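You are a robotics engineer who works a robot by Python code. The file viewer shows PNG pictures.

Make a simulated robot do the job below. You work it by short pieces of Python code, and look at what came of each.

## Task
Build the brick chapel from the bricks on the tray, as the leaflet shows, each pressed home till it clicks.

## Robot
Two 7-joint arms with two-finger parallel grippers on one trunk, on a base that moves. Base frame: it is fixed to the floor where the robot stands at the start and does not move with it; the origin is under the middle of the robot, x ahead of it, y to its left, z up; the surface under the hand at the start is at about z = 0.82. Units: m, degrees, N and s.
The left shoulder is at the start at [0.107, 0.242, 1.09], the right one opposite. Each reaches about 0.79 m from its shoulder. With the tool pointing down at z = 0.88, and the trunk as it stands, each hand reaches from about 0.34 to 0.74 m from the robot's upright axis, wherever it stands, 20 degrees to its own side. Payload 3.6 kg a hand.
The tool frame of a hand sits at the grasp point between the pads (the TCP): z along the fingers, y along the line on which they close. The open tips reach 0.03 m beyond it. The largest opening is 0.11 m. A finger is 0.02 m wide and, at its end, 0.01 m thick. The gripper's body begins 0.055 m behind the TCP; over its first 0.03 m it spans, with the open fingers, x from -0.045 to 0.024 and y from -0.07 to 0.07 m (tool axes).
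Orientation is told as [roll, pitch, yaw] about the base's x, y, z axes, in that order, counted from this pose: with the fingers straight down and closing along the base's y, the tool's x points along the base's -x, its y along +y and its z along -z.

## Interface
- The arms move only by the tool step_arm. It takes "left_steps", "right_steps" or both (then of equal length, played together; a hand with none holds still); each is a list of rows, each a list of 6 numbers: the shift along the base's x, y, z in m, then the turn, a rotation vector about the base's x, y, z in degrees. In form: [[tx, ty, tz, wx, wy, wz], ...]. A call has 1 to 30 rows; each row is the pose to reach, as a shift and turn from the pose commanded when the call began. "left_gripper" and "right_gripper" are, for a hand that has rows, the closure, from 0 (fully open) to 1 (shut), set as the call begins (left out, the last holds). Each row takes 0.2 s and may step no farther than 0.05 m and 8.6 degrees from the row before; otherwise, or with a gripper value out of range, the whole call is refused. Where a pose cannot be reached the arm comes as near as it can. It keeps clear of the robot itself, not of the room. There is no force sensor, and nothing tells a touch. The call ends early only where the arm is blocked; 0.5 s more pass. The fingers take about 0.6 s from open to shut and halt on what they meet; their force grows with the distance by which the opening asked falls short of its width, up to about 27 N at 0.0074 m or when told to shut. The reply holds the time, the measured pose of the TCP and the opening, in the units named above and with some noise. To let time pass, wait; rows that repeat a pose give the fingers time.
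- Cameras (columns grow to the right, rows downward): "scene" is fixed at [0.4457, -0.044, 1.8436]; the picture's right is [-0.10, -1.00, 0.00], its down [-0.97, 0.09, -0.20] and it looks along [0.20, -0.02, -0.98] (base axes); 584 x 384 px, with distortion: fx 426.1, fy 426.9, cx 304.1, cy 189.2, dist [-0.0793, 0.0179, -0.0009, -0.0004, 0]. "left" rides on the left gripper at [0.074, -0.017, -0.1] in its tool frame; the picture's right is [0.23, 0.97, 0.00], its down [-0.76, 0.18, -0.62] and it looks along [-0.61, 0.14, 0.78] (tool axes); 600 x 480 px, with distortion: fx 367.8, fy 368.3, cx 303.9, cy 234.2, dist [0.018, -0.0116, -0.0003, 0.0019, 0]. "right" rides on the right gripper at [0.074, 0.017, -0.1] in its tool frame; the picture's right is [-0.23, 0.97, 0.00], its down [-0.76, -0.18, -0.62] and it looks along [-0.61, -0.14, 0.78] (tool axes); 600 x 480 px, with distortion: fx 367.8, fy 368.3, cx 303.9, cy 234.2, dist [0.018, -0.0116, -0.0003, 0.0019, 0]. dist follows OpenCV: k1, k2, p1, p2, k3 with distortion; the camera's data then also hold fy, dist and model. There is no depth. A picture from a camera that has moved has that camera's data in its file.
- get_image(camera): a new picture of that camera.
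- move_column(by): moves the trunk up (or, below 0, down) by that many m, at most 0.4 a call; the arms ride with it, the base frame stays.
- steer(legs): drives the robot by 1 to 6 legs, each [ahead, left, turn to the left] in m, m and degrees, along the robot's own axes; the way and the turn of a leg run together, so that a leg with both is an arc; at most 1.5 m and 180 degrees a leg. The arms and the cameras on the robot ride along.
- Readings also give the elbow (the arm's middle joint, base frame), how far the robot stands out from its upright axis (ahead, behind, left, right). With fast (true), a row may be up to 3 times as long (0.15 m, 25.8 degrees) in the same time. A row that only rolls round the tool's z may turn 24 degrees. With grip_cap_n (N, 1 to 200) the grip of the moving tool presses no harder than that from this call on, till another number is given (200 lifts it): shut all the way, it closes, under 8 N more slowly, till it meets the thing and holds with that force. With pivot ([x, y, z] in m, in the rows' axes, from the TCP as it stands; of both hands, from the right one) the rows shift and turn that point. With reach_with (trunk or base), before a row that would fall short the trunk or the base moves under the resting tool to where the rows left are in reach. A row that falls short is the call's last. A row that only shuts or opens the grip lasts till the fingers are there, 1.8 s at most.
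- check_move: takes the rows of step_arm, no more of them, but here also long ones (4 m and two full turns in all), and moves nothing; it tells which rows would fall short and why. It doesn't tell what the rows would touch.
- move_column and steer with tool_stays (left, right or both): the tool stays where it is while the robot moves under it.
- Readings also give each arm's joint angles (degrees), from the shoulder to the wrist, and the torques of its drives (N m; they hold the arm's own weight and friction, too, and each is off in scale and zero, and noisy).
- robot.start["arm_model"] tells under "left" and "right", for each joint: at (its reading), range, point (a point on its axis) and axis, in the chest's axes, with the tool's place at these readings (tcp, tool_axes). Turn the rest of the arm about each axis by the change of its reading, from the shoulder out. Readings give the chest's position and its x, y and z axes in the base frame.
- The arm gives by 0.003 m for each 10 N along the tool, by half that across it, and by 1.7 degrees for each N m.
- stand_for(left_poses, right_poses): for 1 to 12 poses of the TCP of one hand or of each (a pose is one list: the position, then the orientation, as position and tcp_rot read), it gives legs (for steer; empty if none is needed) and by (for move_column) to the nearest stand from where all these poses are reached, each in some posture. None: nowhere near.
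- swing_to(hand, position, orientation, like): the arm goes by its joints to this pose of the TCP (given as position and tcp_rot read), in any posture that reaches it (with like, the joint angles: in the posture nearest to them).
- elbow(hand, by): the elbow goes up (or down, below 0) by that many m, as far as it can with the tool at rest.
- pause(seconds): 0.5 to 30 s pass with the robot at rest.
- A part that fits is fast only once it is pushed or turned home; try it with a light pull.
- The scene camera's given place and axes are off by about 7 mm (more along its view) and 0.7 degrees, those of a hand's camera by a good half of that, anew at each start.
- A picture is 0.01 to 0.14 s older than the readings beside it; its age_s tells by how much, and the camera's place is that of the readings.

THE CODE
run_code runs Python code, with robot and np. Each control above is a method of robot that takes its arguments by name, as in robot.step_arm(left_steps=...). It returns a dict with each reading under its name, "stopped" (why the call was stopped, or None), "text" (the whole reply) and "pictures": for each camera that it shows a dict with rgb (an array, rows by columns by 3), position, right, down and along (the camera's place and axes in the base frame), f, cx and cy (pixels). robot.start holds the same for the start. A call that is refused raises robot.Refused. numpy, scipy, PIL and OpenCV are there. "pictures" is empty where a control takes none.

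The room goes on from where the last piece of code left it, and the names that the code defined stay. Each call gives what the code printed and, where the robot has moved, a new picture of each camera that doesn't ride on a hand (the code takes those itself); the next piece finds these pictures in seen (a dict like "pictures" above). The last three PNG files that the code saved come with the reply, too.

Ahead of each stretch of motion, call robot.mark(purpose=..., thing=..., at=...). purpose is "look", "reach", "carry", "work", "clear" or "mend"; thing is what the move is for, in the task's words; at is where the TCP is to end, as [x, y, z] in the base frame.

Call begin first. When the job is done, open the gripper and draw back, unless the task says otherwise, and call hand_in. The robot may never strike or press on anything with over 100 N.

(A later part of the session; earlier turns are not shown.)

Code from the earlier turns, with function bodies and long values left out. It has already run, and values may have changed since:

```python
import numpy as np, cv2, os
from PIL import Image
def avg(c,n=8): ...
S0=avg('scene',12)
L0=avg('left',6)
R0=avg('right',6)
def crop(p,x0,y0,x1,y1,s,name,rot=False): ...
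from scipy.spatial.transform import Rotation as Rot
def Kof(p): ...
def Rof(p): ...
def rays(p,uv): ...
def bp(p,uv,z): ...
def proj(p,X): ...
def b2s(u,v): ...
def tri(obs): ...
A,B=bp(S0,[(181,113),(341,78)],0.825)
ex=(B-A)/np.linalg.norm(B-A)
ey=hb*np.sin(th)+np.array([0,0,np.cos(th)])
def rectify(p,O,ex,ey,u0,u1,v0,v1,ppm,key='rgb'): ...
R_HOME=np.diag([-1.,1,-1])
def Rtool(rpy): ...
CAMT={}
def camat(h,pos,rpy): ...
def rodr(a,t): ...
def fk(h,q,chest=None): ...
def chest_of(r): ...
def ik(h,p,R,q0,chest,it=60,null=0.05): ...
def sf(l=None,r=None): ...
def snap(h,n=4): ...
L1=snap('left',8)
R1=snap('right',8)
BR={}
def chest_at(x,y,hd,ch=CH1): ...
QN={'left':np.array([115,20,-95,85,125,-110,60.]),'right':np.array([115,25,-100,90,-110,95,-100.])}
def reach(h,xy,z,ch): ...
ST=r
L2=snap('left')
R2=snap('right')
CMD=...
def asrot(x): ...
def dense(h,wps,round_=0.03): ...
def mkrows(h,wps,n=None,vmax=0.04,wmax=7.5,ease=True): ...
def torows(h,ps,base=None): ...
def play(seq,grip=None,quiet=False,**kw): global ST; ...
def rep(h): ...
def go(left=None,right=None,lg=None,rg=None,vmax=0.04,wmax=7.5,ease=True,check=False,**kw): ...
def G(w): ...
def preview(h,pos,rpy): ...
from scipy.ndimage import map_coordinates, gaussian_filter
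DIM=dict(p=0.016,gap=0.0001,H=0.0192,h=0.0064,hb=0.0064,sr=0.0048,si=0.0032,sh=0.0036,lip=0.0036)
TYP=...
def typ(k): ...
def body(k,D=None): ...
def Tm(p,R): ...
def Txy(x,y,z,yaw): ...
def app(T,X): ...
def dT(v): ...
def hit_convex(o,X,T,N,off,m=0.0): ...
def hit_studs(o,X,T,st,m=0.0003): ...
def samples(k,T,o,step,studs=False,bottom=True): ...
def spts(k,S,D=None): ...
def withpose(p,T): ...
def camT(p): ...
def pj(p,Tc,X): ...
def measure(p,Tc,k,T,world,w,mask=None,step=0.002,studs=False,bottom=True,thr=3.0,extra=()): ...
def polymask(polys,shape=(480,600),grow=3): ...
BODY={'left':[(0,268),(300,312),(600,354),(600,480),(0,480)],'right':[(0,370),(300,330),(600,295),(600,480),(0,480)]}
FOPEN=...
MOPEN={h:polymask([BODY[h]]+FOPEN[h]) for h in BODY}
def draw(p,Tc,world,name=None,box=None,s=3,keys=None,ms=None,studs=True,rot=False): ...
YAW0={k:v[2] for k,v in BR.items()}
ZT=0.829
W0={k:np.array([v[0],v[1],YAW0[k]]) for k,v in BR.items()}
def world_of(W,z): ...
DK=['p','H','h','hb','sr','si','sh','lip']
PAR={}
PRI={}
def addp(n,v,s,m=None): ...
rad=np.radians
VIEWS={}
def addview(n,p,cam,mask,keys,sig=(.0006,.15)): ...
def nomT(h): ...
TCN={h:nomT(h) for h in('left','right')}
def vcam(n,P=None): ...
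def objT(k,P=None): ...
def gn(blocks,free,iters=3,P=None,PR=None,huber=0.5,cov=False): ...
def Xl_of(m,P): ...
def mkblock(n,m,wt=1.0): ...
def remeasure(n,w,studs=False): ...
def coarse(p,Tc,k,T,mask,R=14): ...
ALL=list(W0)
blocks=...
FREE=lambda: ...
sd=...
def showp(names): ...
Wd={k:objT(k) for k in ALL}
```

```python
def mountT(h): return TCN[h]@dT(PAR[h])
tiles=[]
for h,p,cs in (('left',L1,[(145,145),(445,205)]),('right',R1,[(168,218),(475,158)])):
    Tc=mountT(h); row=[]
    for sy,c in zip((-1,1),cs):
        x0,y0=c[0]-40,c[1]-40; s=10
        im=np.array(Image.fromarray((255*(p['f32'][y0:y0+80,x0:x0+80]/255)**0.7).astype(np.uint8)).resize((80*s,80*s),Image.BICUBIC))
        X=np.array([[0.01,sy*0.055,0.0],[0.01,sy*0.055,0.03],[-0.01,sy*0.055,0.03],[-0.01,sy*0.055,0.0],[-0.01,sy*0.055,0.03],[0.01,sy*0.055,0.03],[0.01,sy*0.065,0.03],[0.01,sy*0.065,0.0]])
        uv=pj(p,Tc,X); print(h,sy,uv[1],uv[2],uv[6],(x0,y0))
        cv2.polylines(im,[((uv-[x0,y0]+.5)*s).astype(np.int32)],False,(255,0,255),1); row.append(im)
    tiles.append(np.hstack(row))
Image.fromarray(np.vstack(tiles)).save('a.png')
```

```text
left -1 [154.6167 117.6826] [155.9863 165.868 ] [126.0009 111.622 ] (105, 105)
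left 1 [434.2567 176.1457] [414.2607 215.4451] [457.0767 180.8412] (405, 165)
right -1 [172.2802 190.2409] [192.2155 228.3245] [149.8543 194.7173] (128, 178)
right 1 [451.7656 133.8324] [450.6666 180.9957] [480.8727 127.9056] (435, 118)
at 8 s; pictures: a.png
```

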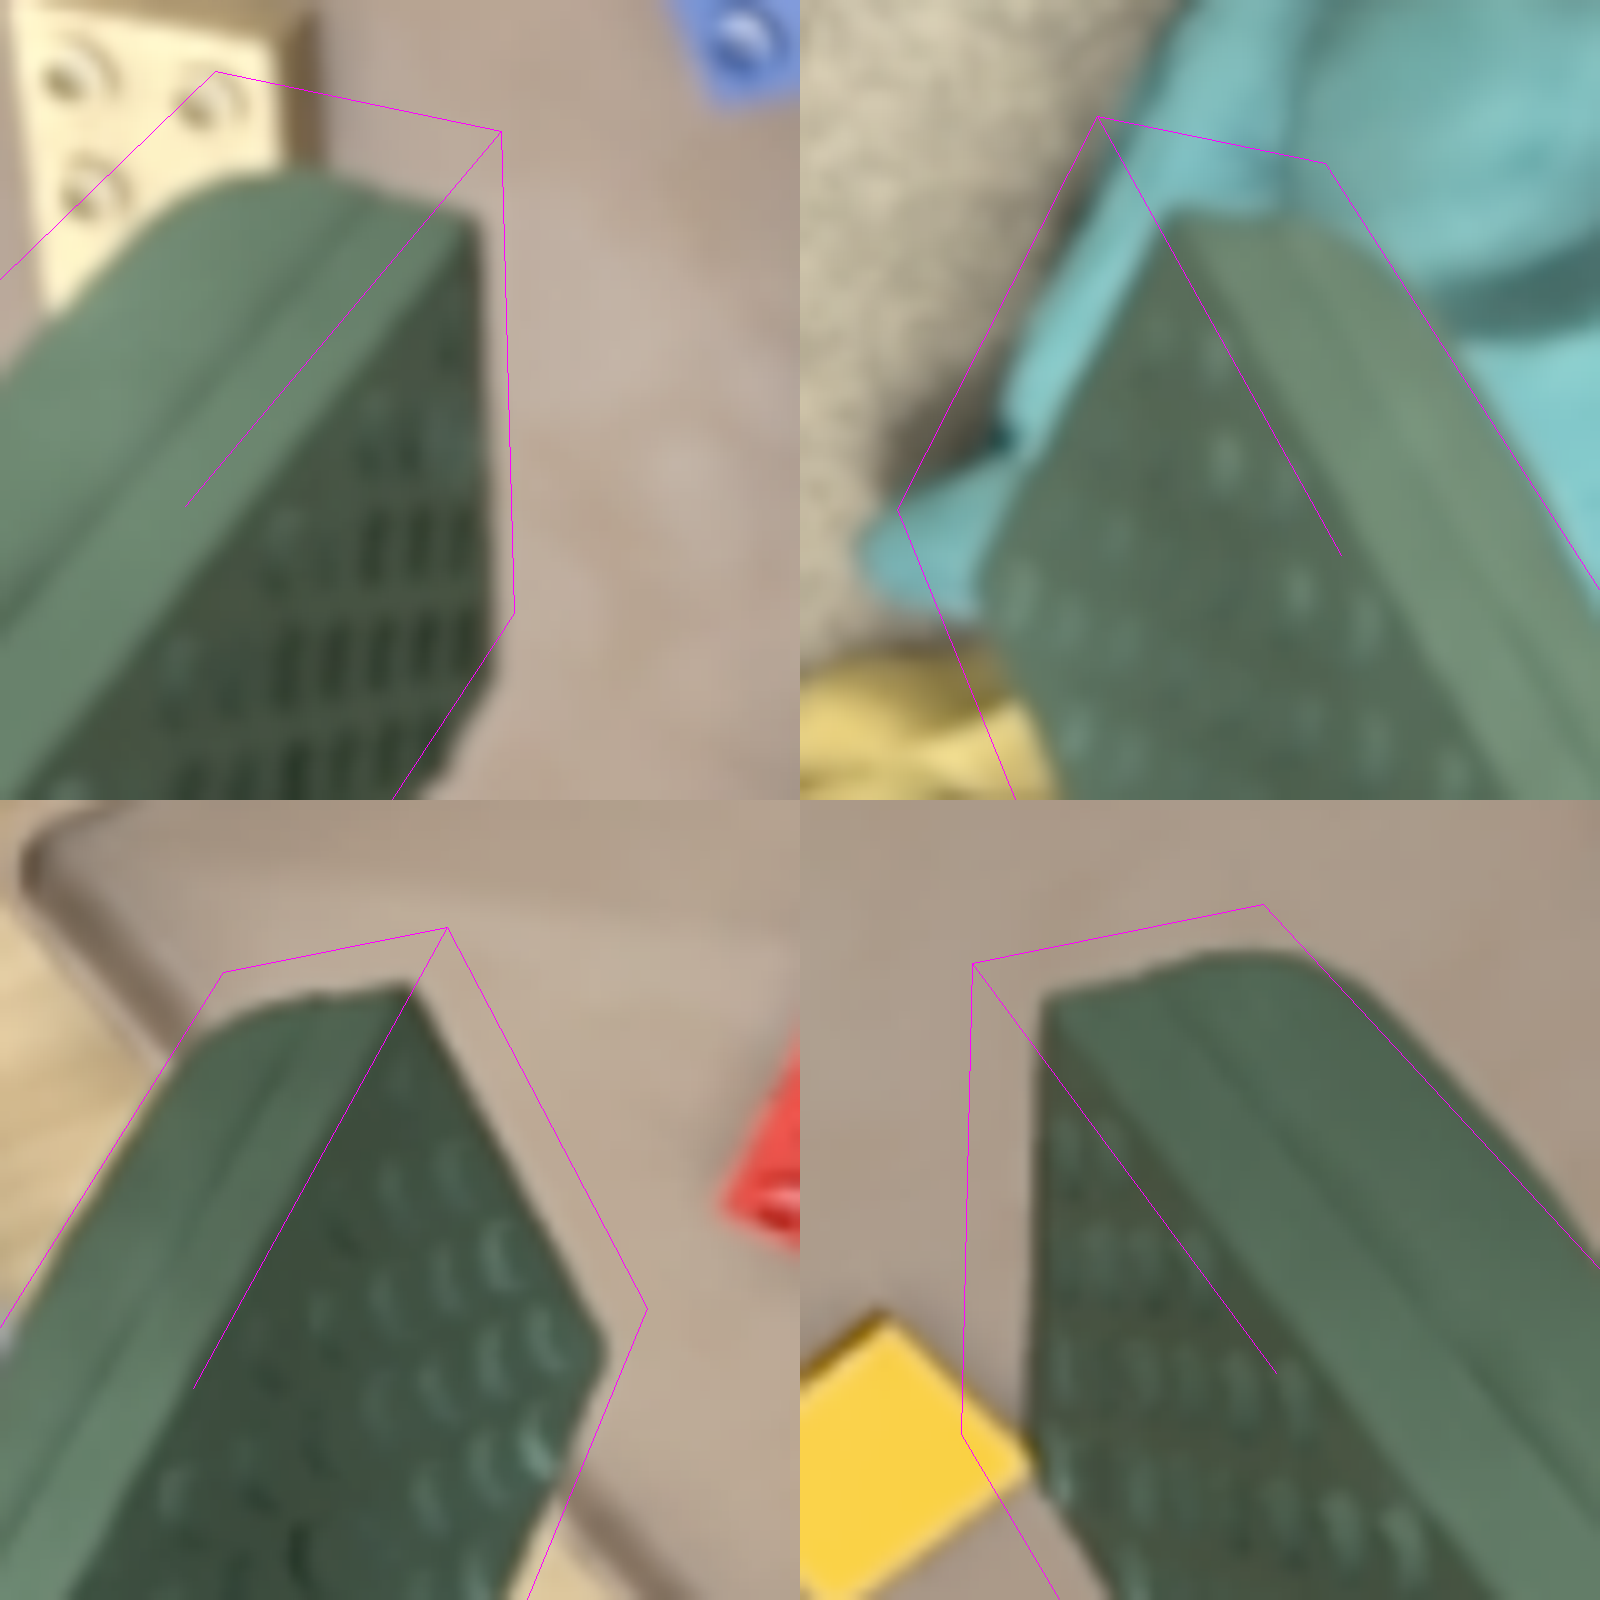

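```python
FC={'left':[(-1,1,152.3,126.0),(-1,-1,154.1,172.5),(1,1,441.7,185.2),(1,-1,421.3,223.7)],'right':[(-1,1,168.5,196.0),(-1,-1,188.5,232.0),(1,1,458.8,137.2),(1,-1,457.5,183.5)]}
addp('fing',[0.0097,0.0553,0.0297],[.0005,.0004,.0004])
def fblocks():
    out=[]
    for h in FC:
        F=np.array(FC[h])
        def fn(P,h=h,F=F):
            X=np.c_[F[:,1]*P['fing'][0],F[:,0]*P['fing'][1],np.full(4,P['fing'][2])]
            return (pj(L0,TCN[h]@dT(P[h]),X)-F[:,2:]).ravel()/4
        out.append(([h,'fing'],fn,np.full(8,4/0.5)))
    return out
import inspect
def measure(p,Tc,k,T,world,w,mask=None,step=0.002,studs=False,bottom=True,thr=3.0,extra=()):
    o=Tc[:3,3]; S=samples(k,T,o,step,studs,bottom)
    if len(S)==0: return None
    Xl,Tl=spts(k,S); X=app(T,Xl); uv=pj(p,Tc,X); Hh,W=p['rgb'].shape[:2]
    ok=(((X-o)@Tc[:3,2])>0.02)&(uv[:,0]>3)&(uv[:,0]<W-4)&(uv[:,1]>3)&(uv[:,1]<Hh-4)&(np.linalg.norm(np.cross(X-o,Tc[:3,2]),axis=1)<1.3*((X-o)@Tc[:3,2]))
    if ok.sum()<3: return None
    S,X,Tl,uv=S[ok],X[ok],Tl[ok],uv[ok]; ok=np.ones(len(S),bool)
    if mask is not None: ok&=~mask[uv[:,1].round().astype(int),uv[:,0].round().astype(int)]
    Xs=X+(o-X)/np.linalg.norm(o-X,axis=1)[:,None]*0.0005
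    for k2,T2 in world.items():
        if np.linalg.norm(T2[:3,3]-T[:3,3])>0.2: continue
        B2=body(k2)
        if k2!=k: ok&=~hit_convex(o,Xs,T2,B2['N'],B2['off'],0.0)
        hs=hit_studs(o,Xs,T2,B2['st'],0.0006); ok&=~(hs&((S[:,0]==0)|(k2!=k)))
    for T2,N2,off2 in extra: ok&=~hit_convex(o,Xs,T2,N2,off2,0.0)
    if ok.sum()<3: return None
    S,X,Tl,uv=S[ok],X[ok],Tl[ok],uv[ok]
    tg=pj(p,Tc,X+Tl@T[:3,:3].T*0.0002)-uv; tg/=np.linalg.norm(tg,axis=1)[:,None]; nr=np.c_[-tg[:,1],tg[:,0]]
    if 'lin' not in p: p['lin']=gaussian_filter((p['f32']/255)**GAM,(0.6,0.6,0))
    s=np.arange(-w-1.75,w+1.76,0.25); prof=0
    for tt in (-0.7,0,0.7):
        P=uv[:,None]+s[None,:,None]*nr[:,None]+tt*tg[:,None]
        prof=prof+np.stack([map_coordinates(p['lin'][...,c],[P[...,1],P[...,0]],order=1,mode='nearest') for c in range(3)],-1)/3
    g=np.linalg.norm(prof[:,6:]-prof[:,:-6],axis=2); pg=255*prof**(1/GAM); gg=np.linalg.norm(pg[:,6:]-pg[:,:-6],axis=2)/1.5; s=s[3:-3]
    pk=np.zeros_like(g,bool); pk[:,1:-1]=(g[:,1:-1]>=g[:,:-2])&(g[:,1:-1]>g[:,2:]); pk&=abs(s)<=w+0.3
    sc=np.where(pk,np.sqrt(gg)*np.exp(-0.5*(s/(0.8*w))**2),0); j=np.clip(sc.argmax(1),1,len(s)-2); I=np.arange(len(j))
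    a,b,c=g[I,j-1],g[I,j],g[I,j+1]; ds=s[j]+0.25*np.clip(0.5*(a-c)/(a-2*b+c-1e-12),-1,1); b=gg[I,j]
    ok=(sc.max(1)>0)&(b>thr)
    if ok.sum()<3: return None
    sat=np.where((pg.min(2).max(1)>245),0.4,1.0)
    return dict(k=k,S=S[ok],n=nr[ok],uv=(uv+ds[:,None]*nr)[ok],w=(np.clip(np.sqrt(b/25),0.3,1)*sat)[ok],ds=ds[ok],Xl=spts(k,S[ok])[0])
GAM=2.2
def bundle(ws=(1.5,1.2),only=None):
    global sd
    for w in ws:
        for n in (only or VIEWS): remeasure(n,w)
        e,sd=gn([mkblock(n,m,2) for n,v in VIEWS.items() for m in v['ms']]+fblocks(),FREE(),iters=2,cov=True); DIM.update(zip(DK,PAR['dim'])); print(w,e)
bundle((1.5,1.2,1.2))
showp(['scene','left','right','zt','dim','fing','plate']+['v'+n for n in VIEWS if n!='S0'])
print([ (b[1](PAR)*4).round(2) for b in fblocks()])
for h in FC: print(h,mountT(h)[:3,3])
```

```text
1.5 0.17140215344175372
1.2 0.16457648786589
1.2 0.16440771005876914
scene [ 4.72 -2.99 11.08 -0.64 -0.07  0.02] +- [2.29 2.8  1.27 0.16 0.13 0.07]
left [ 2.01  0.24  4.46  0.   -0.23  0.36] +- [0.31 0.41 0.99 0.11 0.1  0.07]
right [-0.98 -3.39  4.97  0.21 -0.41 -0.65] +- [0.31 0.38 0.99 0.1  0.1  0.07]
zt [824.32] +- [1.19]
dim [15.9  19.03  6.55  6.48  4.8   3.2   3.6   7.01] +- [0.03 0.1  0.13 0.17 1.   1.   1.   0.23]
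fing [ 9.54 55.47  1.7 ] +- [0.1  0.36 0.02]
plate [ 755.68 -151.33  -10.24] +- [0.84 0.44 0.1 ]
vL0 [-0.09  0.21  0.24 -0.03  0.05 -0.04] +- [0.43 0.44 0.4  0.09 0.1  0.08]
vR0 [-0.18 -0.15  0.23  0.04 -0.04 -0.04] +- [0.39 0.42 0.4  0.09 0.1  0.08]
vL1 [-0.42 -0.16 -0.13 -0.01 -0.12  0.04] +- [0.47 0.45 0.42 0.09 0.1  0.08]
vR1 [ 0.4  -0.3   0.27  0.05  0.01 -0.04] +- [0.39 0.43 0.37 0.09 0.09 0.08]
vL2 [ 0.14  0.22 -0.39 -0.01  0.06  0.09] +- [0.53 0.47 0.36 0.09 0.11 0.08]
vR2 [ 0.05  0.27 -0.23  0.02  0.08 -0.04] +- [0.51 0.51 0.46 0.1  0.11 0.08]
[array([ 0.1 , -0.03, -0.15,  0.09, -0.14,  0.24,  0.15, -0.5 ]), array([ 0.11, -0.56, -0.06,  0.47,  0.15,  0.11, -0.16,  0.05])]
left [ 0.0716 -0.0144 -0.0967]
right [ 0.0738  0.0159 -0.094 ]
at 8 s; pictures: none, as the robot has not moved
```

```python
def pose(k): v=PAR[k]; return np.array([v[0],v[1],np.degrees(v[2])])
for k in ALL: print(k,pose(k).round(4))
CH=chest_of(ST)
def ikq(h,pos,yaw):
    q0=QN[h].copy(); q0[6]=(103+yaw-14) if h=='left' else (-143-yaw+14); q0[6]=np.clip(q0[6],-165,165)
    q,e,m,P=ik(h,np.array(pos),Rtool([0,0,yaw]),q0,CH); return q.round(),round(e,4),round(m)
for h,k,ys in [('right','g2',(12,-168)),('right','g3',(24,-156)),('right','plate',(-10,-100,-190,80)),('left','plate',(-10,-100,-190,80,-280)),('left','g1',(-26,)),('right','arch',(-105,)),('right','b2',(-15,-105)),('right','r2',(-43,)),('left','s2',(77,-103,-283)),('left','s1',(23,-157)),('left','r1',(9,-81))]:
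    for y in ys: print(h,k,y,ikq(h,[*pose(k)[:2],0.865],y))
g2=pose('g2');g1=pose('g1')
go(left=[([g1[0],g1[1]+0.0,1.0],g1[2])],right=[([g2[0],g2[1],0.945],g2[2])],check=True)
```

```text
g1 [  0.7749   0.0615 -27.599 ]
g2 [ 0.73   -0.2807 12.1467]
g3 [ 0.4883 -0.242  24.4426]
t1 [ 0.6983  0.1238 83.2565]
t2 [  0.6884  -0.0522 -88.9242]
t3 [ 0.6506 -0.2494 14.2015]
t4 [  0.5782   0.1305 -59.8172]
t22 [ 0.7916 -0.2803  7.2488]
arch [ 0.8725 -0.3364 75.8066]
brown [  0.6176   0.2167 -61.0036]
b1 [ 0.6918  0.0523 14.0325]
b2 [  0.8752  -0.2553 -20.1639]
b3 [ 0.6748 -0.3792 -9.2103]
r1 [0.4911 0.0824 8.207 ]
r2 [  0.5678  -0.3313 -43.3916]
s1 [ 0.6247  0.0418 23.5121]
s2 [ 0.4365  0.1627 77.222 ]
tile [ 0.7012  0.225  34.6277]
o1 [  0.6165  -0.1668 172.9718]
o2 [ 0.5515 -0.2033 -9.811 ]
otile [  0.5861  -0.0394 -54.6522]
plate [  0.7557  -0.1513 -10.242 ]
right g2 12 (array([  97.,   26., -114.,  103., -119.,   79., -121.]), np.float64(0.0), 33)
right g2 -168 (array([  94.,   27., -110.,  103., -123.,   83.,   57.]), np.float64(0.0), 37)
right g3 24 (array([  97.,   -1., -119.,  129., -134.,   81.,  -78.]), np.float64(0.0), 15)
right g3 -156 (array([  95.,    0., -118.,  129., -136.,   85.,   99.]), np.float64(0.0), 15)
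right plate -10 (array([  93.,    2., -109.,   73., -113.,   83., -109.]), np.float64(0.0), 25)
right plate -100 (array([  92.,    3., -108.,   73., -115.,   84.,  -19.]), np.float64(0.0), 26)
right plate -190 (array([  92.,    3., -108.,   73., -115.,   85.,   71.]), np.float64(0.0), 26)
right plate 80 (array([ 102.,   -2., -124.,   73.,  -93.,   69., -172.]), np.float64(0.1241), 0)
left plate -10 (array([  79.,   11.,  -87.,   79.,  104., -103.,   76.]), np.float64(0.0), 34)
left plate -100 (array([  78.,   11.,  -87.,   79.,  104., -104.,  -14.]), np.float64(0.0), 34)
left plate -190 (array([  77.,   11.,  -85.,   79.,  103., -105., -103.]), np.float64(0.0), 34)
left plate 80 (array([  90.,   10., -104.,   79.,  111.,  -87.,  162.]), np.float64(0.0), 10)
left plate -280 (array([  60.,    6.,  -59.,   79.,   93., -130., -172.]), np.float64(0.0918), 0)
left g1 -26 (array([  76.,   32.,  -79.,   74.,  104., -102.,   32.]), np.float64(0.0), 55)
right arch -105 (array([  92.,   28., -105.,   74., -115.,   84.,  -39.]), np.float64(0.0), 42)
right b2 -15 (array([  92.,   13., -108.,   59., -110.,   84., -129.]), np.float64(0.0), 36)
right b2 -105 (array([  91.,   14., -105.,   59., -112.,   85.,  -39.]), np.float64(0.0), 37)
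right r2 -43 (array([  94.,   28., -119.,  137., -141.,   86.,  -34.]), np.float64(0.0), 7)
left s2 77 (array([ 56.,  97., -83., 135.,  87., -73., 127.]), np.float64(0.0), 9)
left s2 -103 (array([ 54.,  97., -81., 135.,  87., -73., -53.]), np.float64(0.0), 9)
left s2 -283 (array([  47.,   97.,  -75.,  135.,   87.,  -72., -172.]), np.float64(0.3176), 0)
left s1 23 (array([ 75.,  54., -87., 115., 100., -98., 101.]), np.float64(0.0), 29)
left s1 -157 (array([ 74.,  54., -86., 115., 100., -98., -79.]), np.float64(0.0), 29)
left r1 9 (array([ 60.,  79., -82., 138.,  90., -91.,  84.]), np.float64(0.0), 6)
left r1 -81 (array([ 60.,  79., -82., 138.,  90., -91.,  -6.]), np.float64(0.0), 6)
8 rows: every row is in reach
at 8 s; pictures: scene
```

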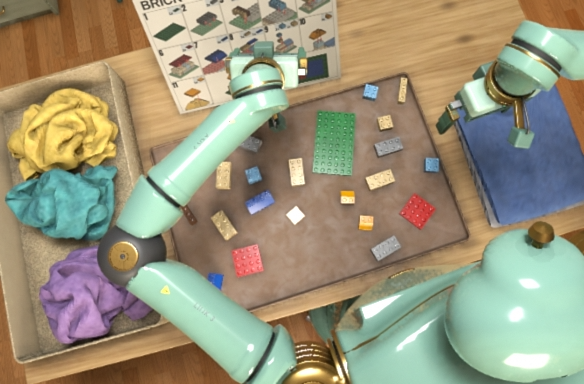

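```python
robot.mark(purpose='reach',thing='grey 2x4 brick',at=[g2[0],g2[1],0.861])
go(left=[([g1[0],g1[1]+0.03,1.0],g1[2])],right=[([g2[0],g2[1],0.935],g2[2])],lg=G(0.084),rg=G(0.084))
L4=snap('left');R4=snap('right')
Wd={k:objT(k) for k in ALL}
def gcam(p): h=p['cam']; return camT(p)@dT(PAR[h])
draw(R4,gcam(R4),Wd,'a.png',(0,0,600,340),3); draw(L4,gcam(L4),Wd,'b.png',(0,0,600,340),3)
```

```text
left t 9.8 pos [0.7737, 0.0923, 1.0003] rot [-0.2, -0.1, -27.6] err mm [-1.2  0.8  0.3] open 0.0843 q [105.6, 38.0, -102.4, 78.6, 128.4, -100.4, 28.9]
right t 9.8 pos [0.7284, -0.2798, 0.9361] rot [0.0, 0.0, 12.1] err mm [-1.6  0.9  1.1] open 0.0839 q [97.2, 29.6, -100.8, 108.1, -123.1, 95.2, -127.8]
at 10 s; pictures: scene, a.png, b.png
```

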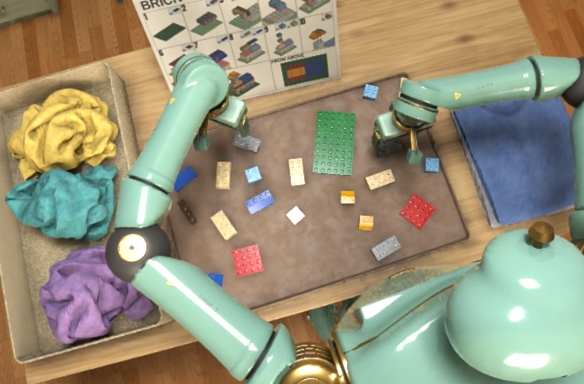

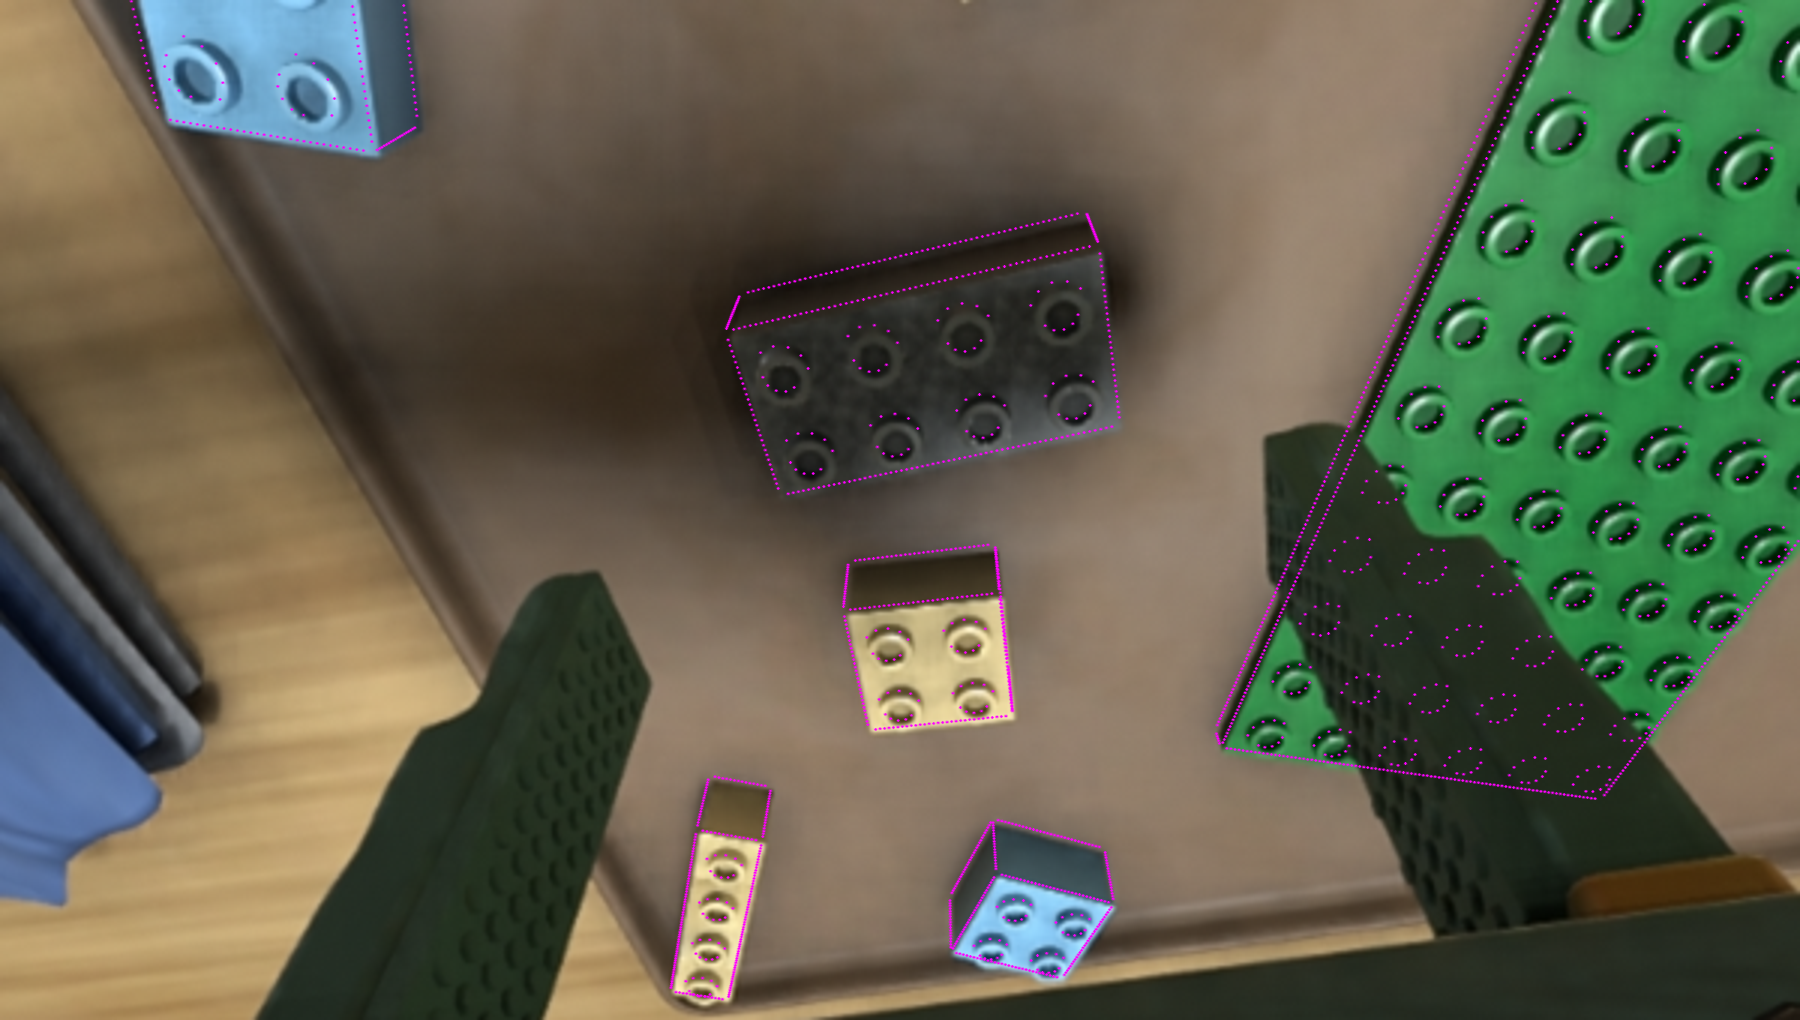

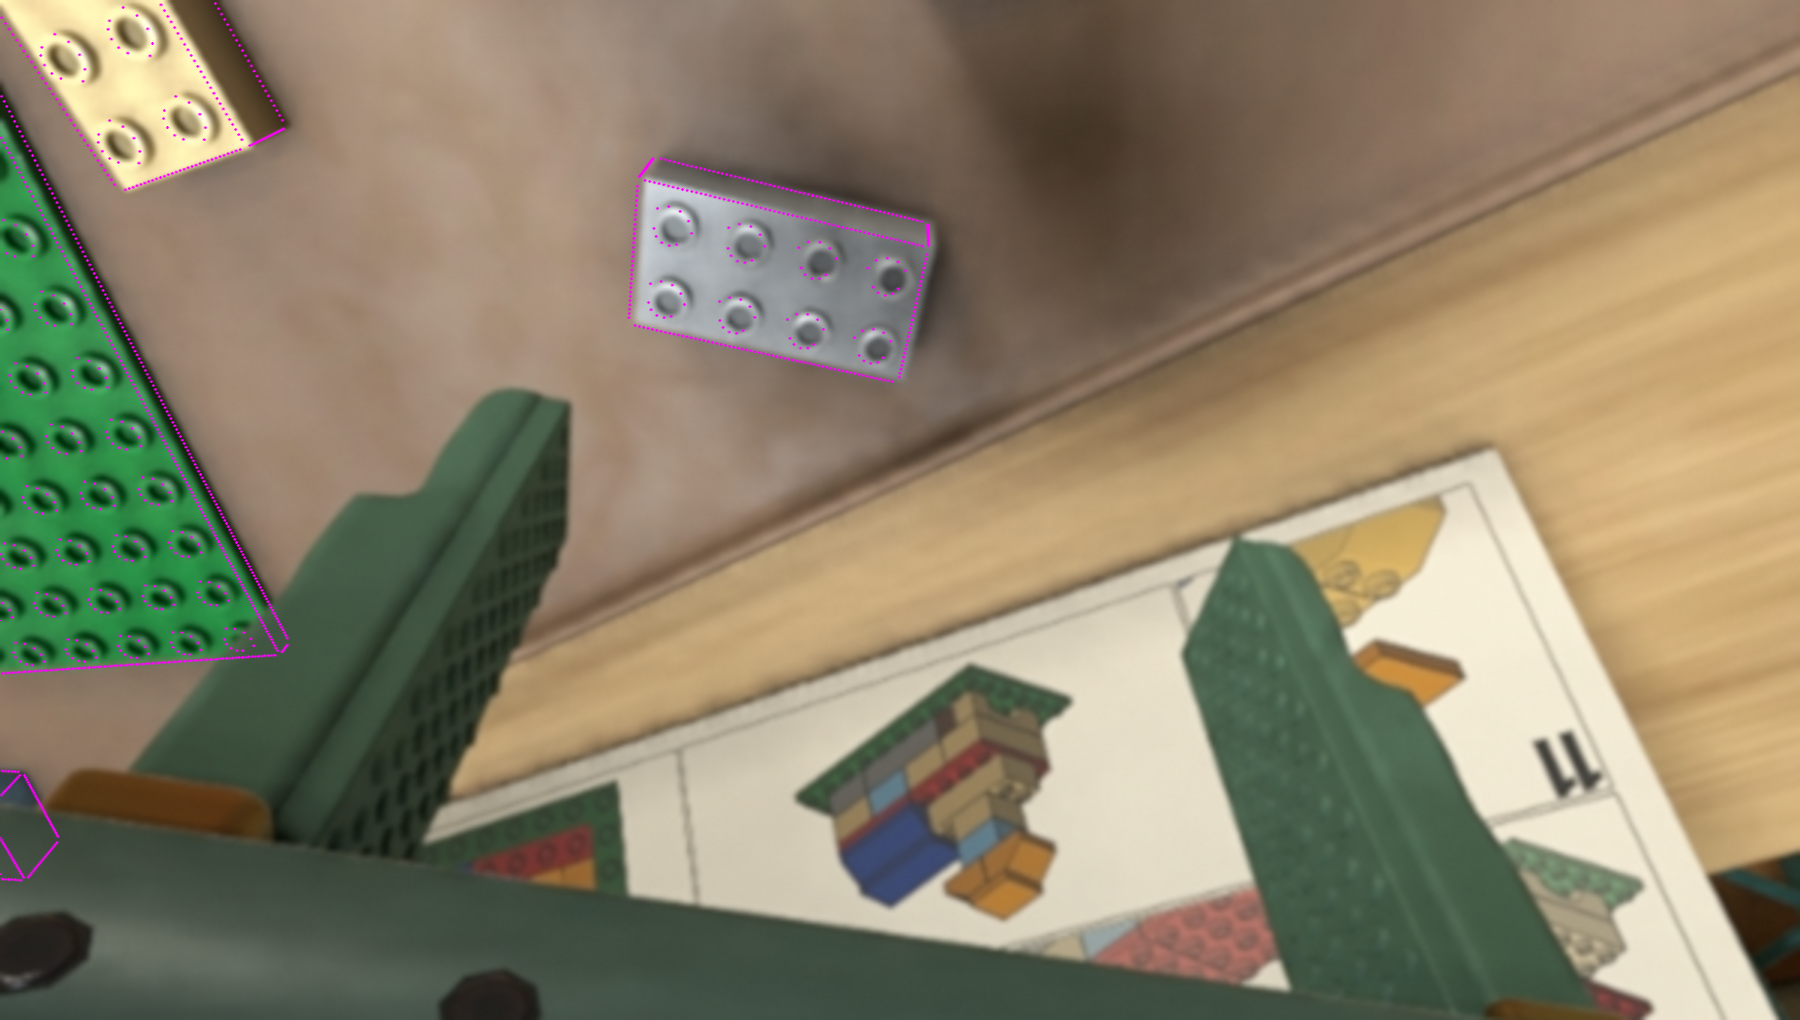

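```python
def fmask(h,w,grow=2):
    Tc=mountT(h); polys=[BODY[h]]
    for s in (-1,1):
        for xs,ys,zs in (((-.0105,.0105),(w/2-0.0003,w/2+.0115),(-0.05,.030)),((-.012,.012),(w/2+.004,w/2+.019),(-0.05,.008)),((-.012,.012),(w/2+.004,w/2+.024),(-0.05,-.02))):
            X=np.array([(x,s*y,z) for x in xs for y in ys for z in zs]); polys.append(cv2.convexHull(pj(L0,Tc,X).astype(np.int32)).reshape(-1,2))
    return polymask(polys,grow=grow)
R4=snap('right',16);L4=snap('left',8)
addview('R4',R4,'right',fmask('right',0.084),ALL,(.0004,.1)); addview('L4',L4,'left',fmask('left',0.084),ALL,(.0004,.1))
STUDV={'R4','L4'}
def remeasure(n,w):
    v=VIEWS[n]; Wd={k:objT(k) for k in v['keys']}; Tc=vcam(n); v['ms']=[]
    for k in v['keys']:
        st=n in STUDV and np.linalg.norm(Wd[k][:3,3]-Tc[:3,3])<0.32
        m=measure(v['p'],Tc,k,Wd[k],Wd,min(w,1.5) if st and w<2 else w,v['mask'],step=0.003,studs=st and w<2,thr=2.0)
        if m and len(m['w'])>=10: v['ms'].append(m)
bundle((3,),['R4','L4']);bundle((2,1.5,1.2),['R4','L4']);bundle((1.2,))
showp(['left','right','zt','dim','fing','plate','g2','g1','vR4','vL4'])
Wd={k:objT(k) for k in ALL}
def bright(p,g=0.6):
    q=dict(p); q['rgb']=(255*(p['f32']/255)**g).astype(np.uint8); return q
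q=bright(R4); q['rgb'][VIEWS['R4']['mask'],0]=120
draw(q,vcam('R4'),Wd,'a.png',(130,0,600,300),4)
```

```text
3 0.1740005474986427
2 0.16294176381706643
1.5 0.16543768783800716
1.2 0.16207002224831965
1.2 0.16287949048128594
left [ 1.95  0.01  4.76 -0.08 -0.2   0.33] +- [0.26 0.37 0.94 0.09 0.08 0.07]
right [-0.95 -3.44  5.41  0.21 -0.41 -0.72] +- [0.25 0.35 0.93 0.08 0.08 0.06]
zt [823.48] +- [0.94]
dim [15.92 19.02  6.57  6.36  4.38  3.14  3.73  7.01] +- [0.02 0.08 0.12 0.11 0.08 0.08 0.17 0.23]
fing [ 9.52 55.33  1.7 ] +- [0.1  0.34 0.02]
plate [ 756.68 -150.81  -10.17] +- [0.55 0.28 0.08]
g2 [ 731.13 -280.39   12.26] +- [0.56 0.3  0.19]
g1 [775.68  62.34 -27.43] +- [0.56 0.3  0.18]
vR4 [ 0.31 -0.12  0.15  0.07  0.06 -0.06] +- [0.29 0.29 0.29 0.07 0.07 0.06]
vL4 [-0.22 -0.17 -0.19  0.03 -0.05  0.02] +- [0.31 0.32 0.32 0.08 0.08 0.07]
at 10 s; pictures: a.png
```

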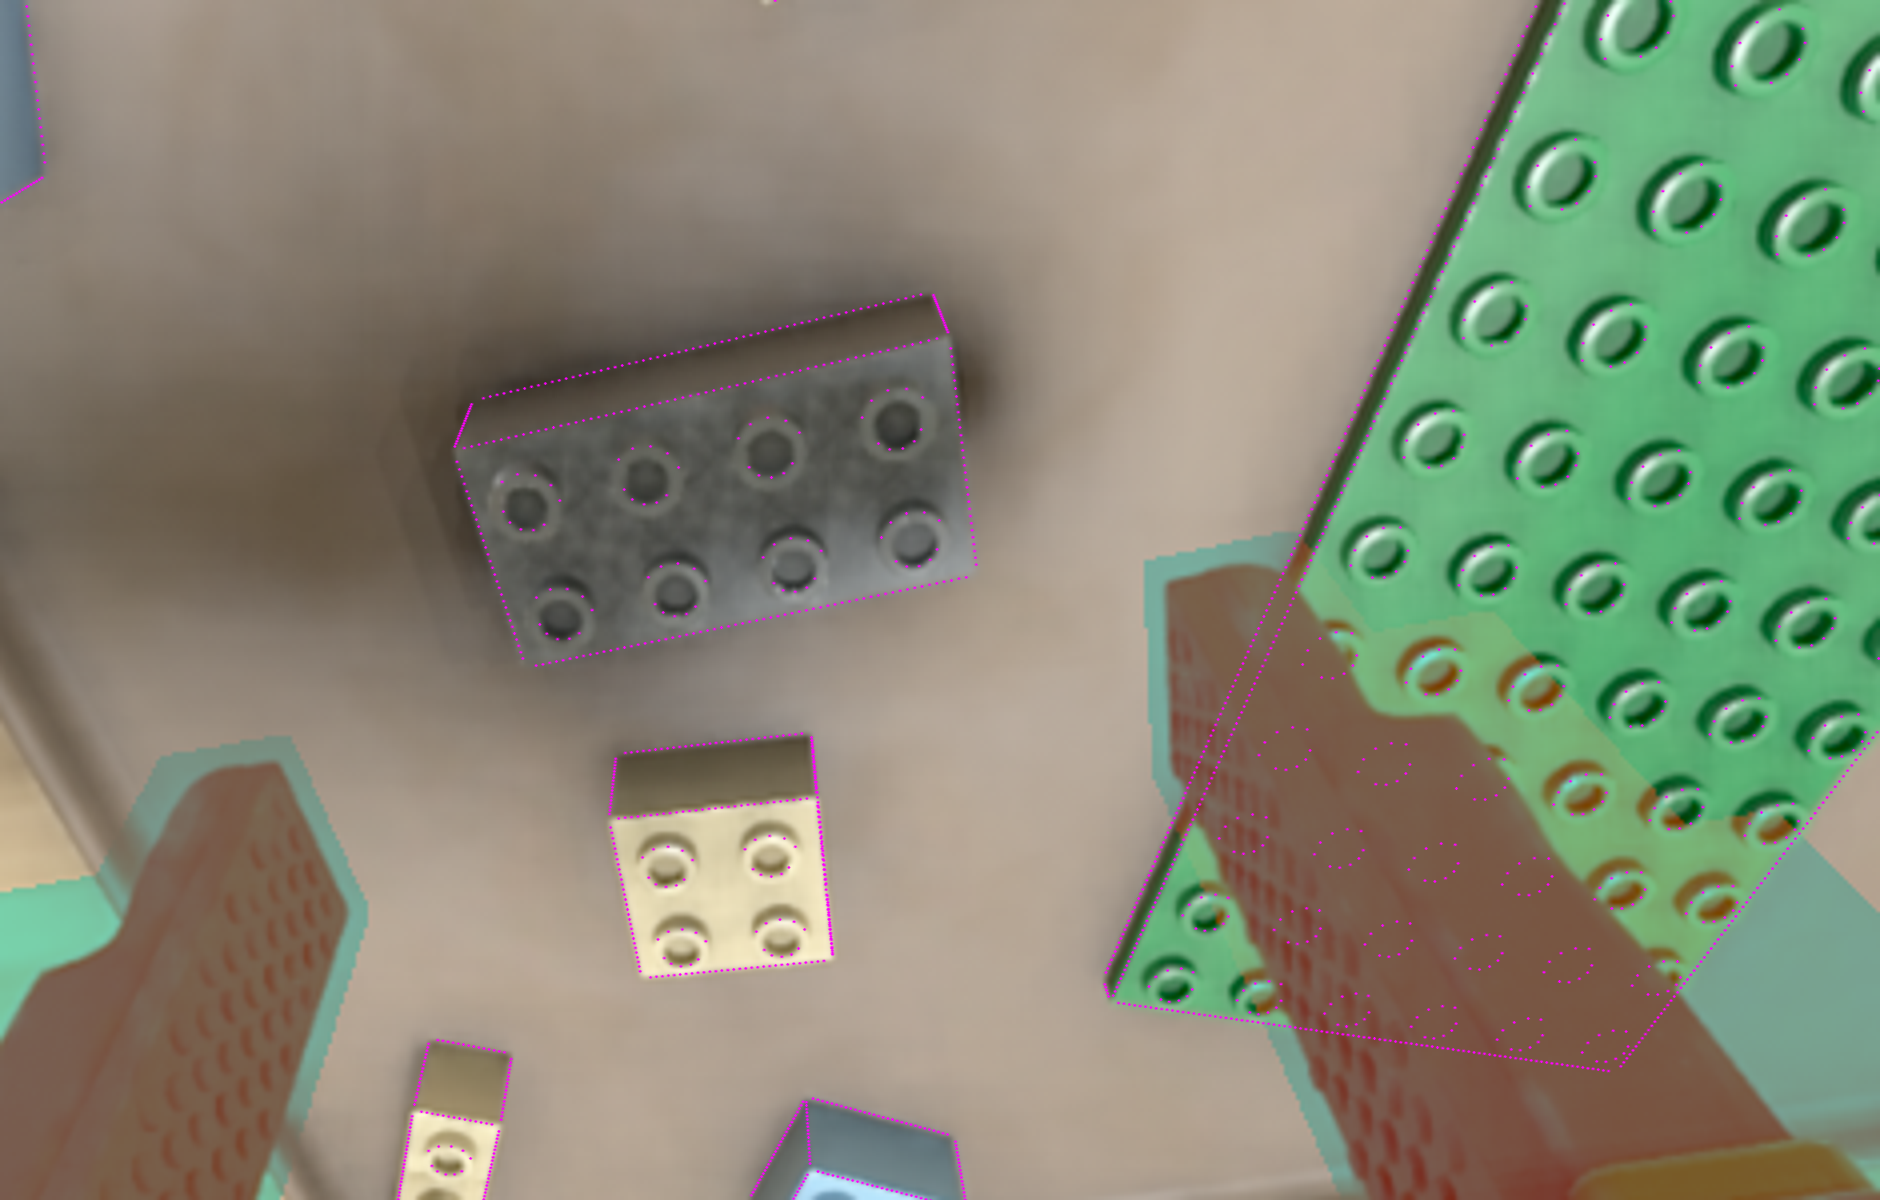

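```python
def fmask(h,w,grow=2):
    Tc=mountT(h); polys=[BODY[h]]
    for s in (-1,1):
        for xs,ys,zs in (((-.0102,.0102),(w/2-0.0001,w/2+.011),(-0.05,.030)),((-.011,.011),(w/2+.004,w/2+.018),(-0.05,.0))):
            X=np.array([(x,s*y,z) for x in xs for y in ys for z in zs]); polys.append(cv2.convexHull(pj(L0,Tc,X).astype(np.int32)).reshape(-1,2))
    return polymask(polys,grow=grow)
def cmdT(h): return Tm(CMD[h][0],CMD[h][1].as_matrix()@R_HOME)
def vtool(n): return VIEWS[n]['Ttool']@dT(PAR['v'+n])
BIAS={'right':vtool('R4')[:3,3]-CMD['right'][0],'left':vtool('L4')[:3,3]-CMD['left'][0]}; print(BIAS)
TIP=0.0297
def grip(h,g,**kw): return play({h:[(CMD[h][0].copy(),CMD[h][1])]},{h:g},**kw)
g2=pose('g2'); tgt=np.array([g2[0],g2[1],PAR['zt'][0]+TIP+0.007])
robot.mark(purpose='reach',thing='grey 2x4 brick',at=list(tgt))
go(right=[(tgt-BIAS['right'],g2[2])],vmax=0.03)
grip('right',1.0)
R5=snap('right',16); Wd={k:objT(k) for k in ALL}
draw(bright(R5),gcam(R5),Wd,'a.png',(130,0,600,340),4)
```

```text
{'right': array([-0.0001,  0.0006,  0.0003]), 'left': array([-0.001 ,  0.0002,  0.0001])}
right t 11.6 pos [0.729, -0.2799, 0.8608] rot [0.0, -0.1, 12.1] err mm [-2.2  1.1  1. ] open 0.0839 q [88.4, 28.1, -103.6, 103.3, -129.1, 88.7, -126.1]
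right t 12.4 pos [0.7307, -0.28, 0.8608] rot [0.0, 0.0, 12.1] err mm [-0.5  1.   1. ] open 0.0 q [88.4, 28.0, -103.6, 103.0, -129.0, 88.7, -126.3]
at 12 s; pictures: scene, a.png
```

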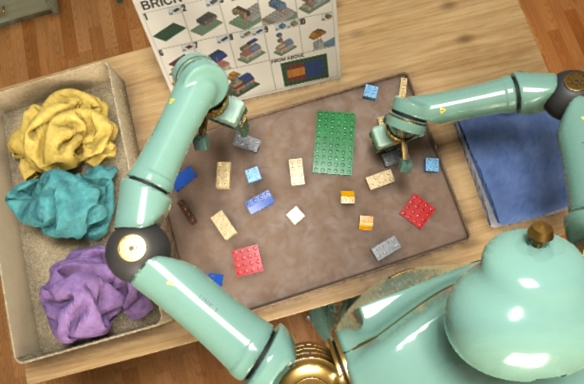

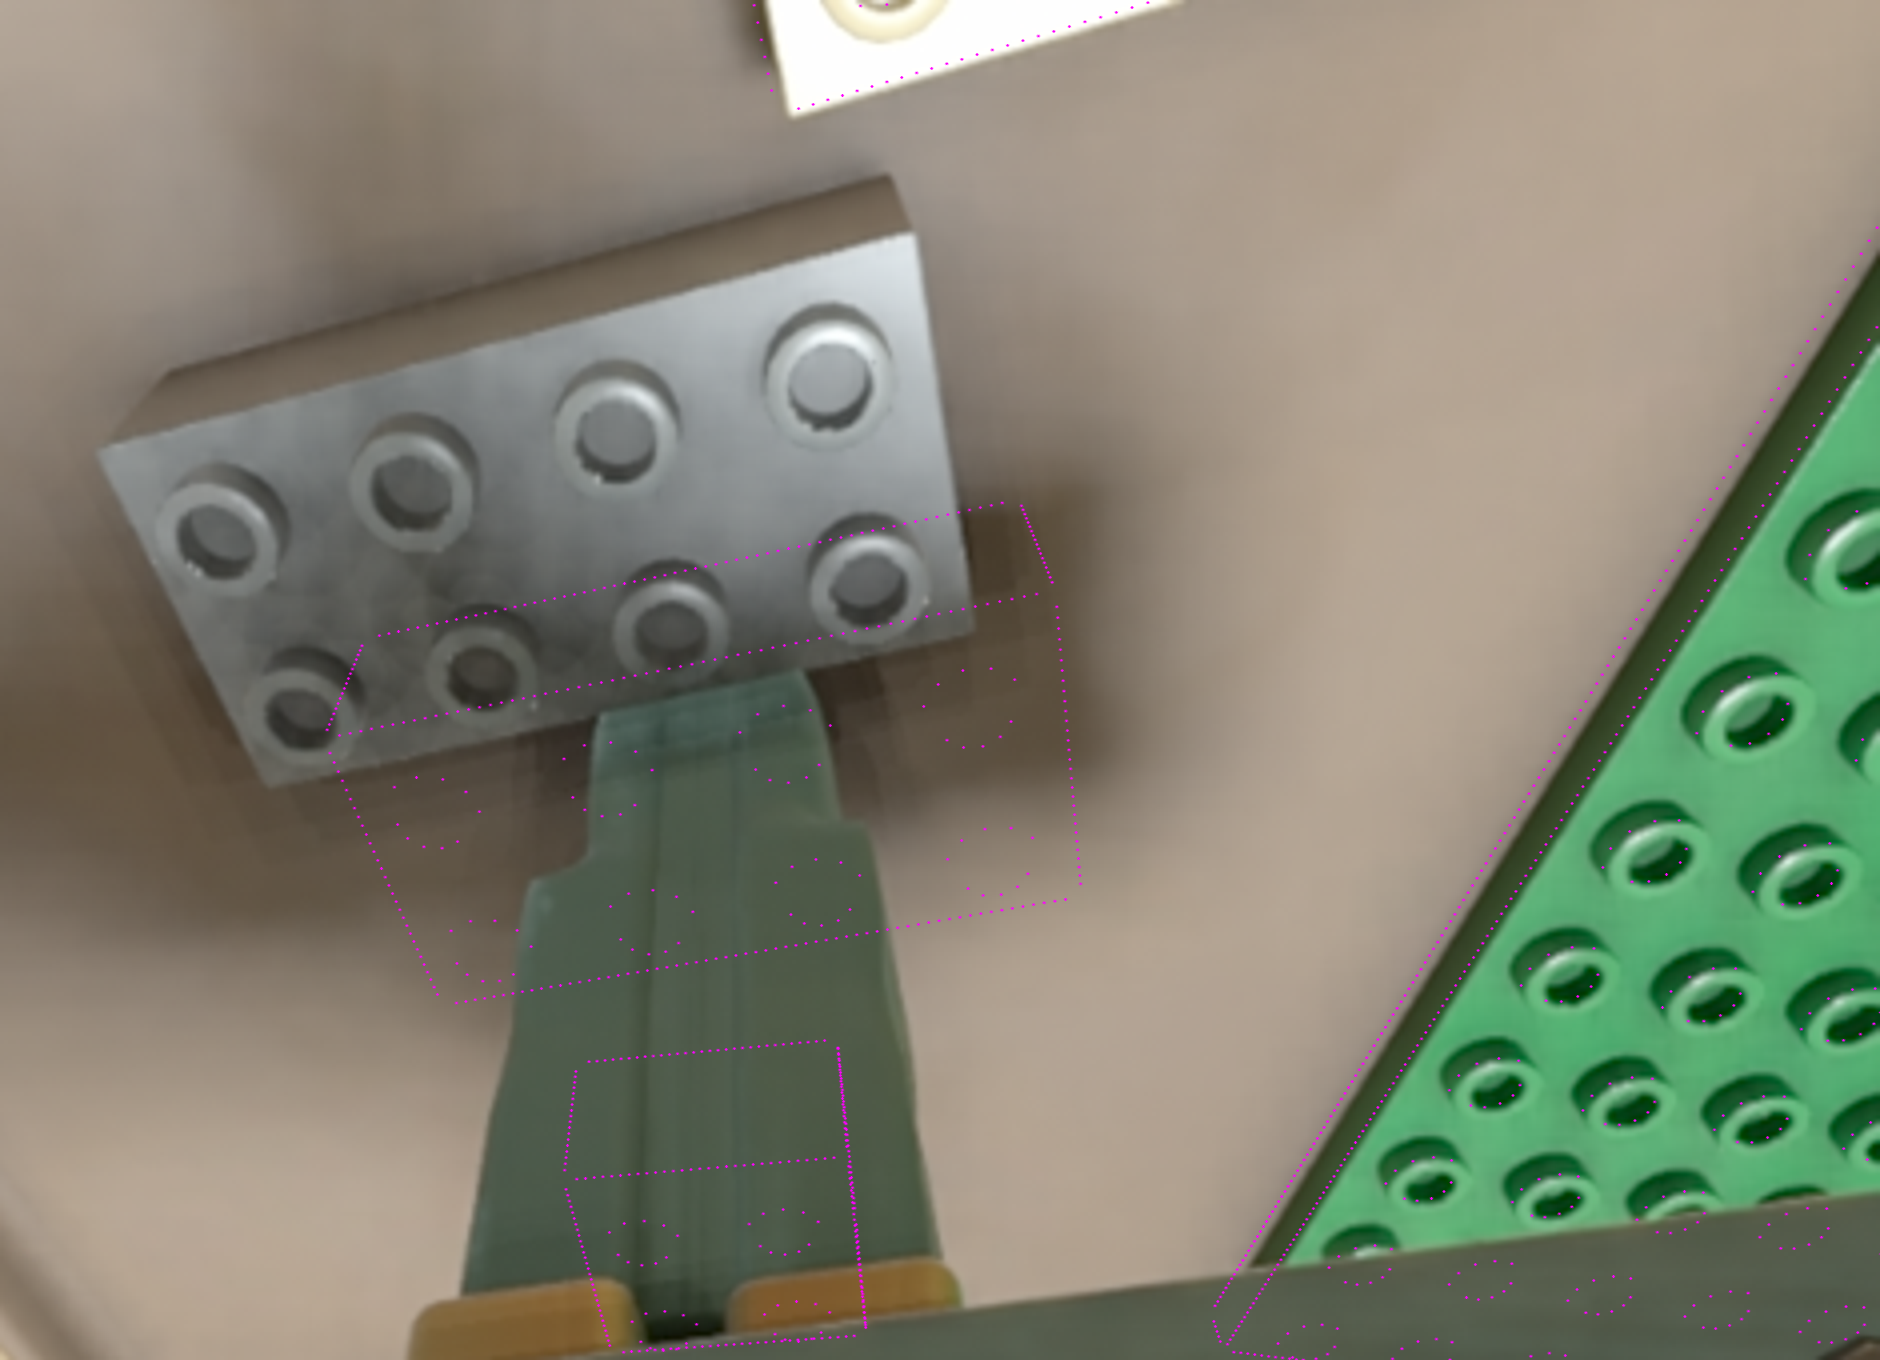

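```python
print(ST['text'])
Tc=gcam(R5); zt=PAR['zt'][0]
cs=np.array([(100,450),(913,233),(975,630),(270,787)])/4-0.5+[130,0]
P=bp(withpose(R5,Tc),cs,zt+0.019); print(P,P.mean(0),np.degrees(np.arctan2(*(P[1]-P[0])[[1,0]]))-90, pose('g2'))
# keep the old place for old views
addp('g9',[P.mean(0)[0],P.mean(0)[1],rad(np.degrees(np.arctan2(*(P[1]-P[0])[[1,0]]))-90)],[.05,.05,.5])
LOOSE=[k for k in ALL if k!='g2']+['g9']
addview('R5',R5,'right',fmask('right',0.0),LOOSE,(.0004,.1)); STUDV.add('R5')
bundle((3,2,1.5,1.2),['R5'])
showp(['right','zt','dim','fing','plate','g2','g9','t3','vR5'])
print(vtool('R5')[:3,3]-CMD['right'][0], VIEWS['R5']['Ttool'][:3,3]-CMD['right'][0])
Wd={k:objT(k) for k in LOOSE}
draw(bright(R5),vcam('R5'),Wd,'a.png',(130,0,600,340),4)
S2=snap('scene',6); crop(S2,300,80,460,230,8,'b.png')
```

```text
t: 12.4
left_position: [0.7736, 0.0928, 1.0001]
left_tcp_rot: [-0.2, -0.1, -27.6]
left_opening: 0.0843
left_joint angles: [105.7, 38.2, -102.4, 78.7, 128.5, -100.5, 28.9]
left_joint torques: [14.87, -0.28, 6.37, -0.91, 0.05, -0.02, -0.06]
left_elbow: [0.5001, 0.1851, 1.217]
right_position: [0.7307, -0.28, 0.8608]
right_tcp_rot: [0.0, 0.0, 12.1]
right_opening: 0.0
right_joint angles: [88.4, 28.0, -103.6, 103.0, -129.0, 88.7, -126.3]
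right_joint torques: [15.85, -0.59, 7.49, 1.47, 0.04, 0.06, 0.07]
right_elbow: [0.7105, -0.5562, 1.1335]
right joints allow a turn about the tool's z of: [320.0, -50.0]
trunk travel left (down, up): [-0.307, 0.456]
robot x, y, heading: [0.2786, -0.292, 14.1]
stands out: [0.628, 0.303, 0.484, 0.428]
chest position: [0.3307, -0.2784, 1.1939]
chest axes: [[0.9601, 0.2405, -0.1427], [-0.243, 0.97, -0.0001], [0.1384, 0.0347, 0.9898]]
[[ 0.6968 -0.3277  0.8425]
 [ 0.6821 -0.2664  0.8425]
 [ 0.7124 -0.2588  0.8425]
 [ 0.7274 -0.3205  0.8425]] [ 0.7047 -0.2933  0.8425] 13.526341035103428 [ 0.7311 -0.2804 12.2605]
3 0.1649817559807049
2 0.16109808547724178
1.5 0.16275433067875428
1.2 0.16220344107012757
right [-1.05 -3.47  5.37  0.2  -0.37 -0.72] +- [0.23 0.33 0.93 0.07 0.07 0.06]
zt [823.82] +- [0.9]
dim [15.91 18.98  6.55  6.31  4.4   3.15  3.74  7.  ] +- [0.01 0.07 0.12 0.09 0.06 0.06 0.12 0.23]
fing [ 9.52 55.35  1.7 ] +- [0.1  0.34 0.02]
plate [ 756.64 -150.61  -10.14] +- [0.52 0.24 0.07]
g2 [ 731.12 -280.15   12.27] +- [0.53 0.25 0.19]
g9 [ 704.5  -293.93   13.51] +- [0.53 0.26 0.13]
t3 [ 651.55 -248.89   14.26] +- [0.51 0.25 0.21]
vR5 [ 0.21 -0.39  0.18  0.   -0.01 -0.02] +- [0.24 0.24 0.25 0.08 0.07 0.06]
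[0.0005 0.0008 0.0007] [0.0006 0.0012 0.0009]
at 12 s; pictures: a.png, b.png
```

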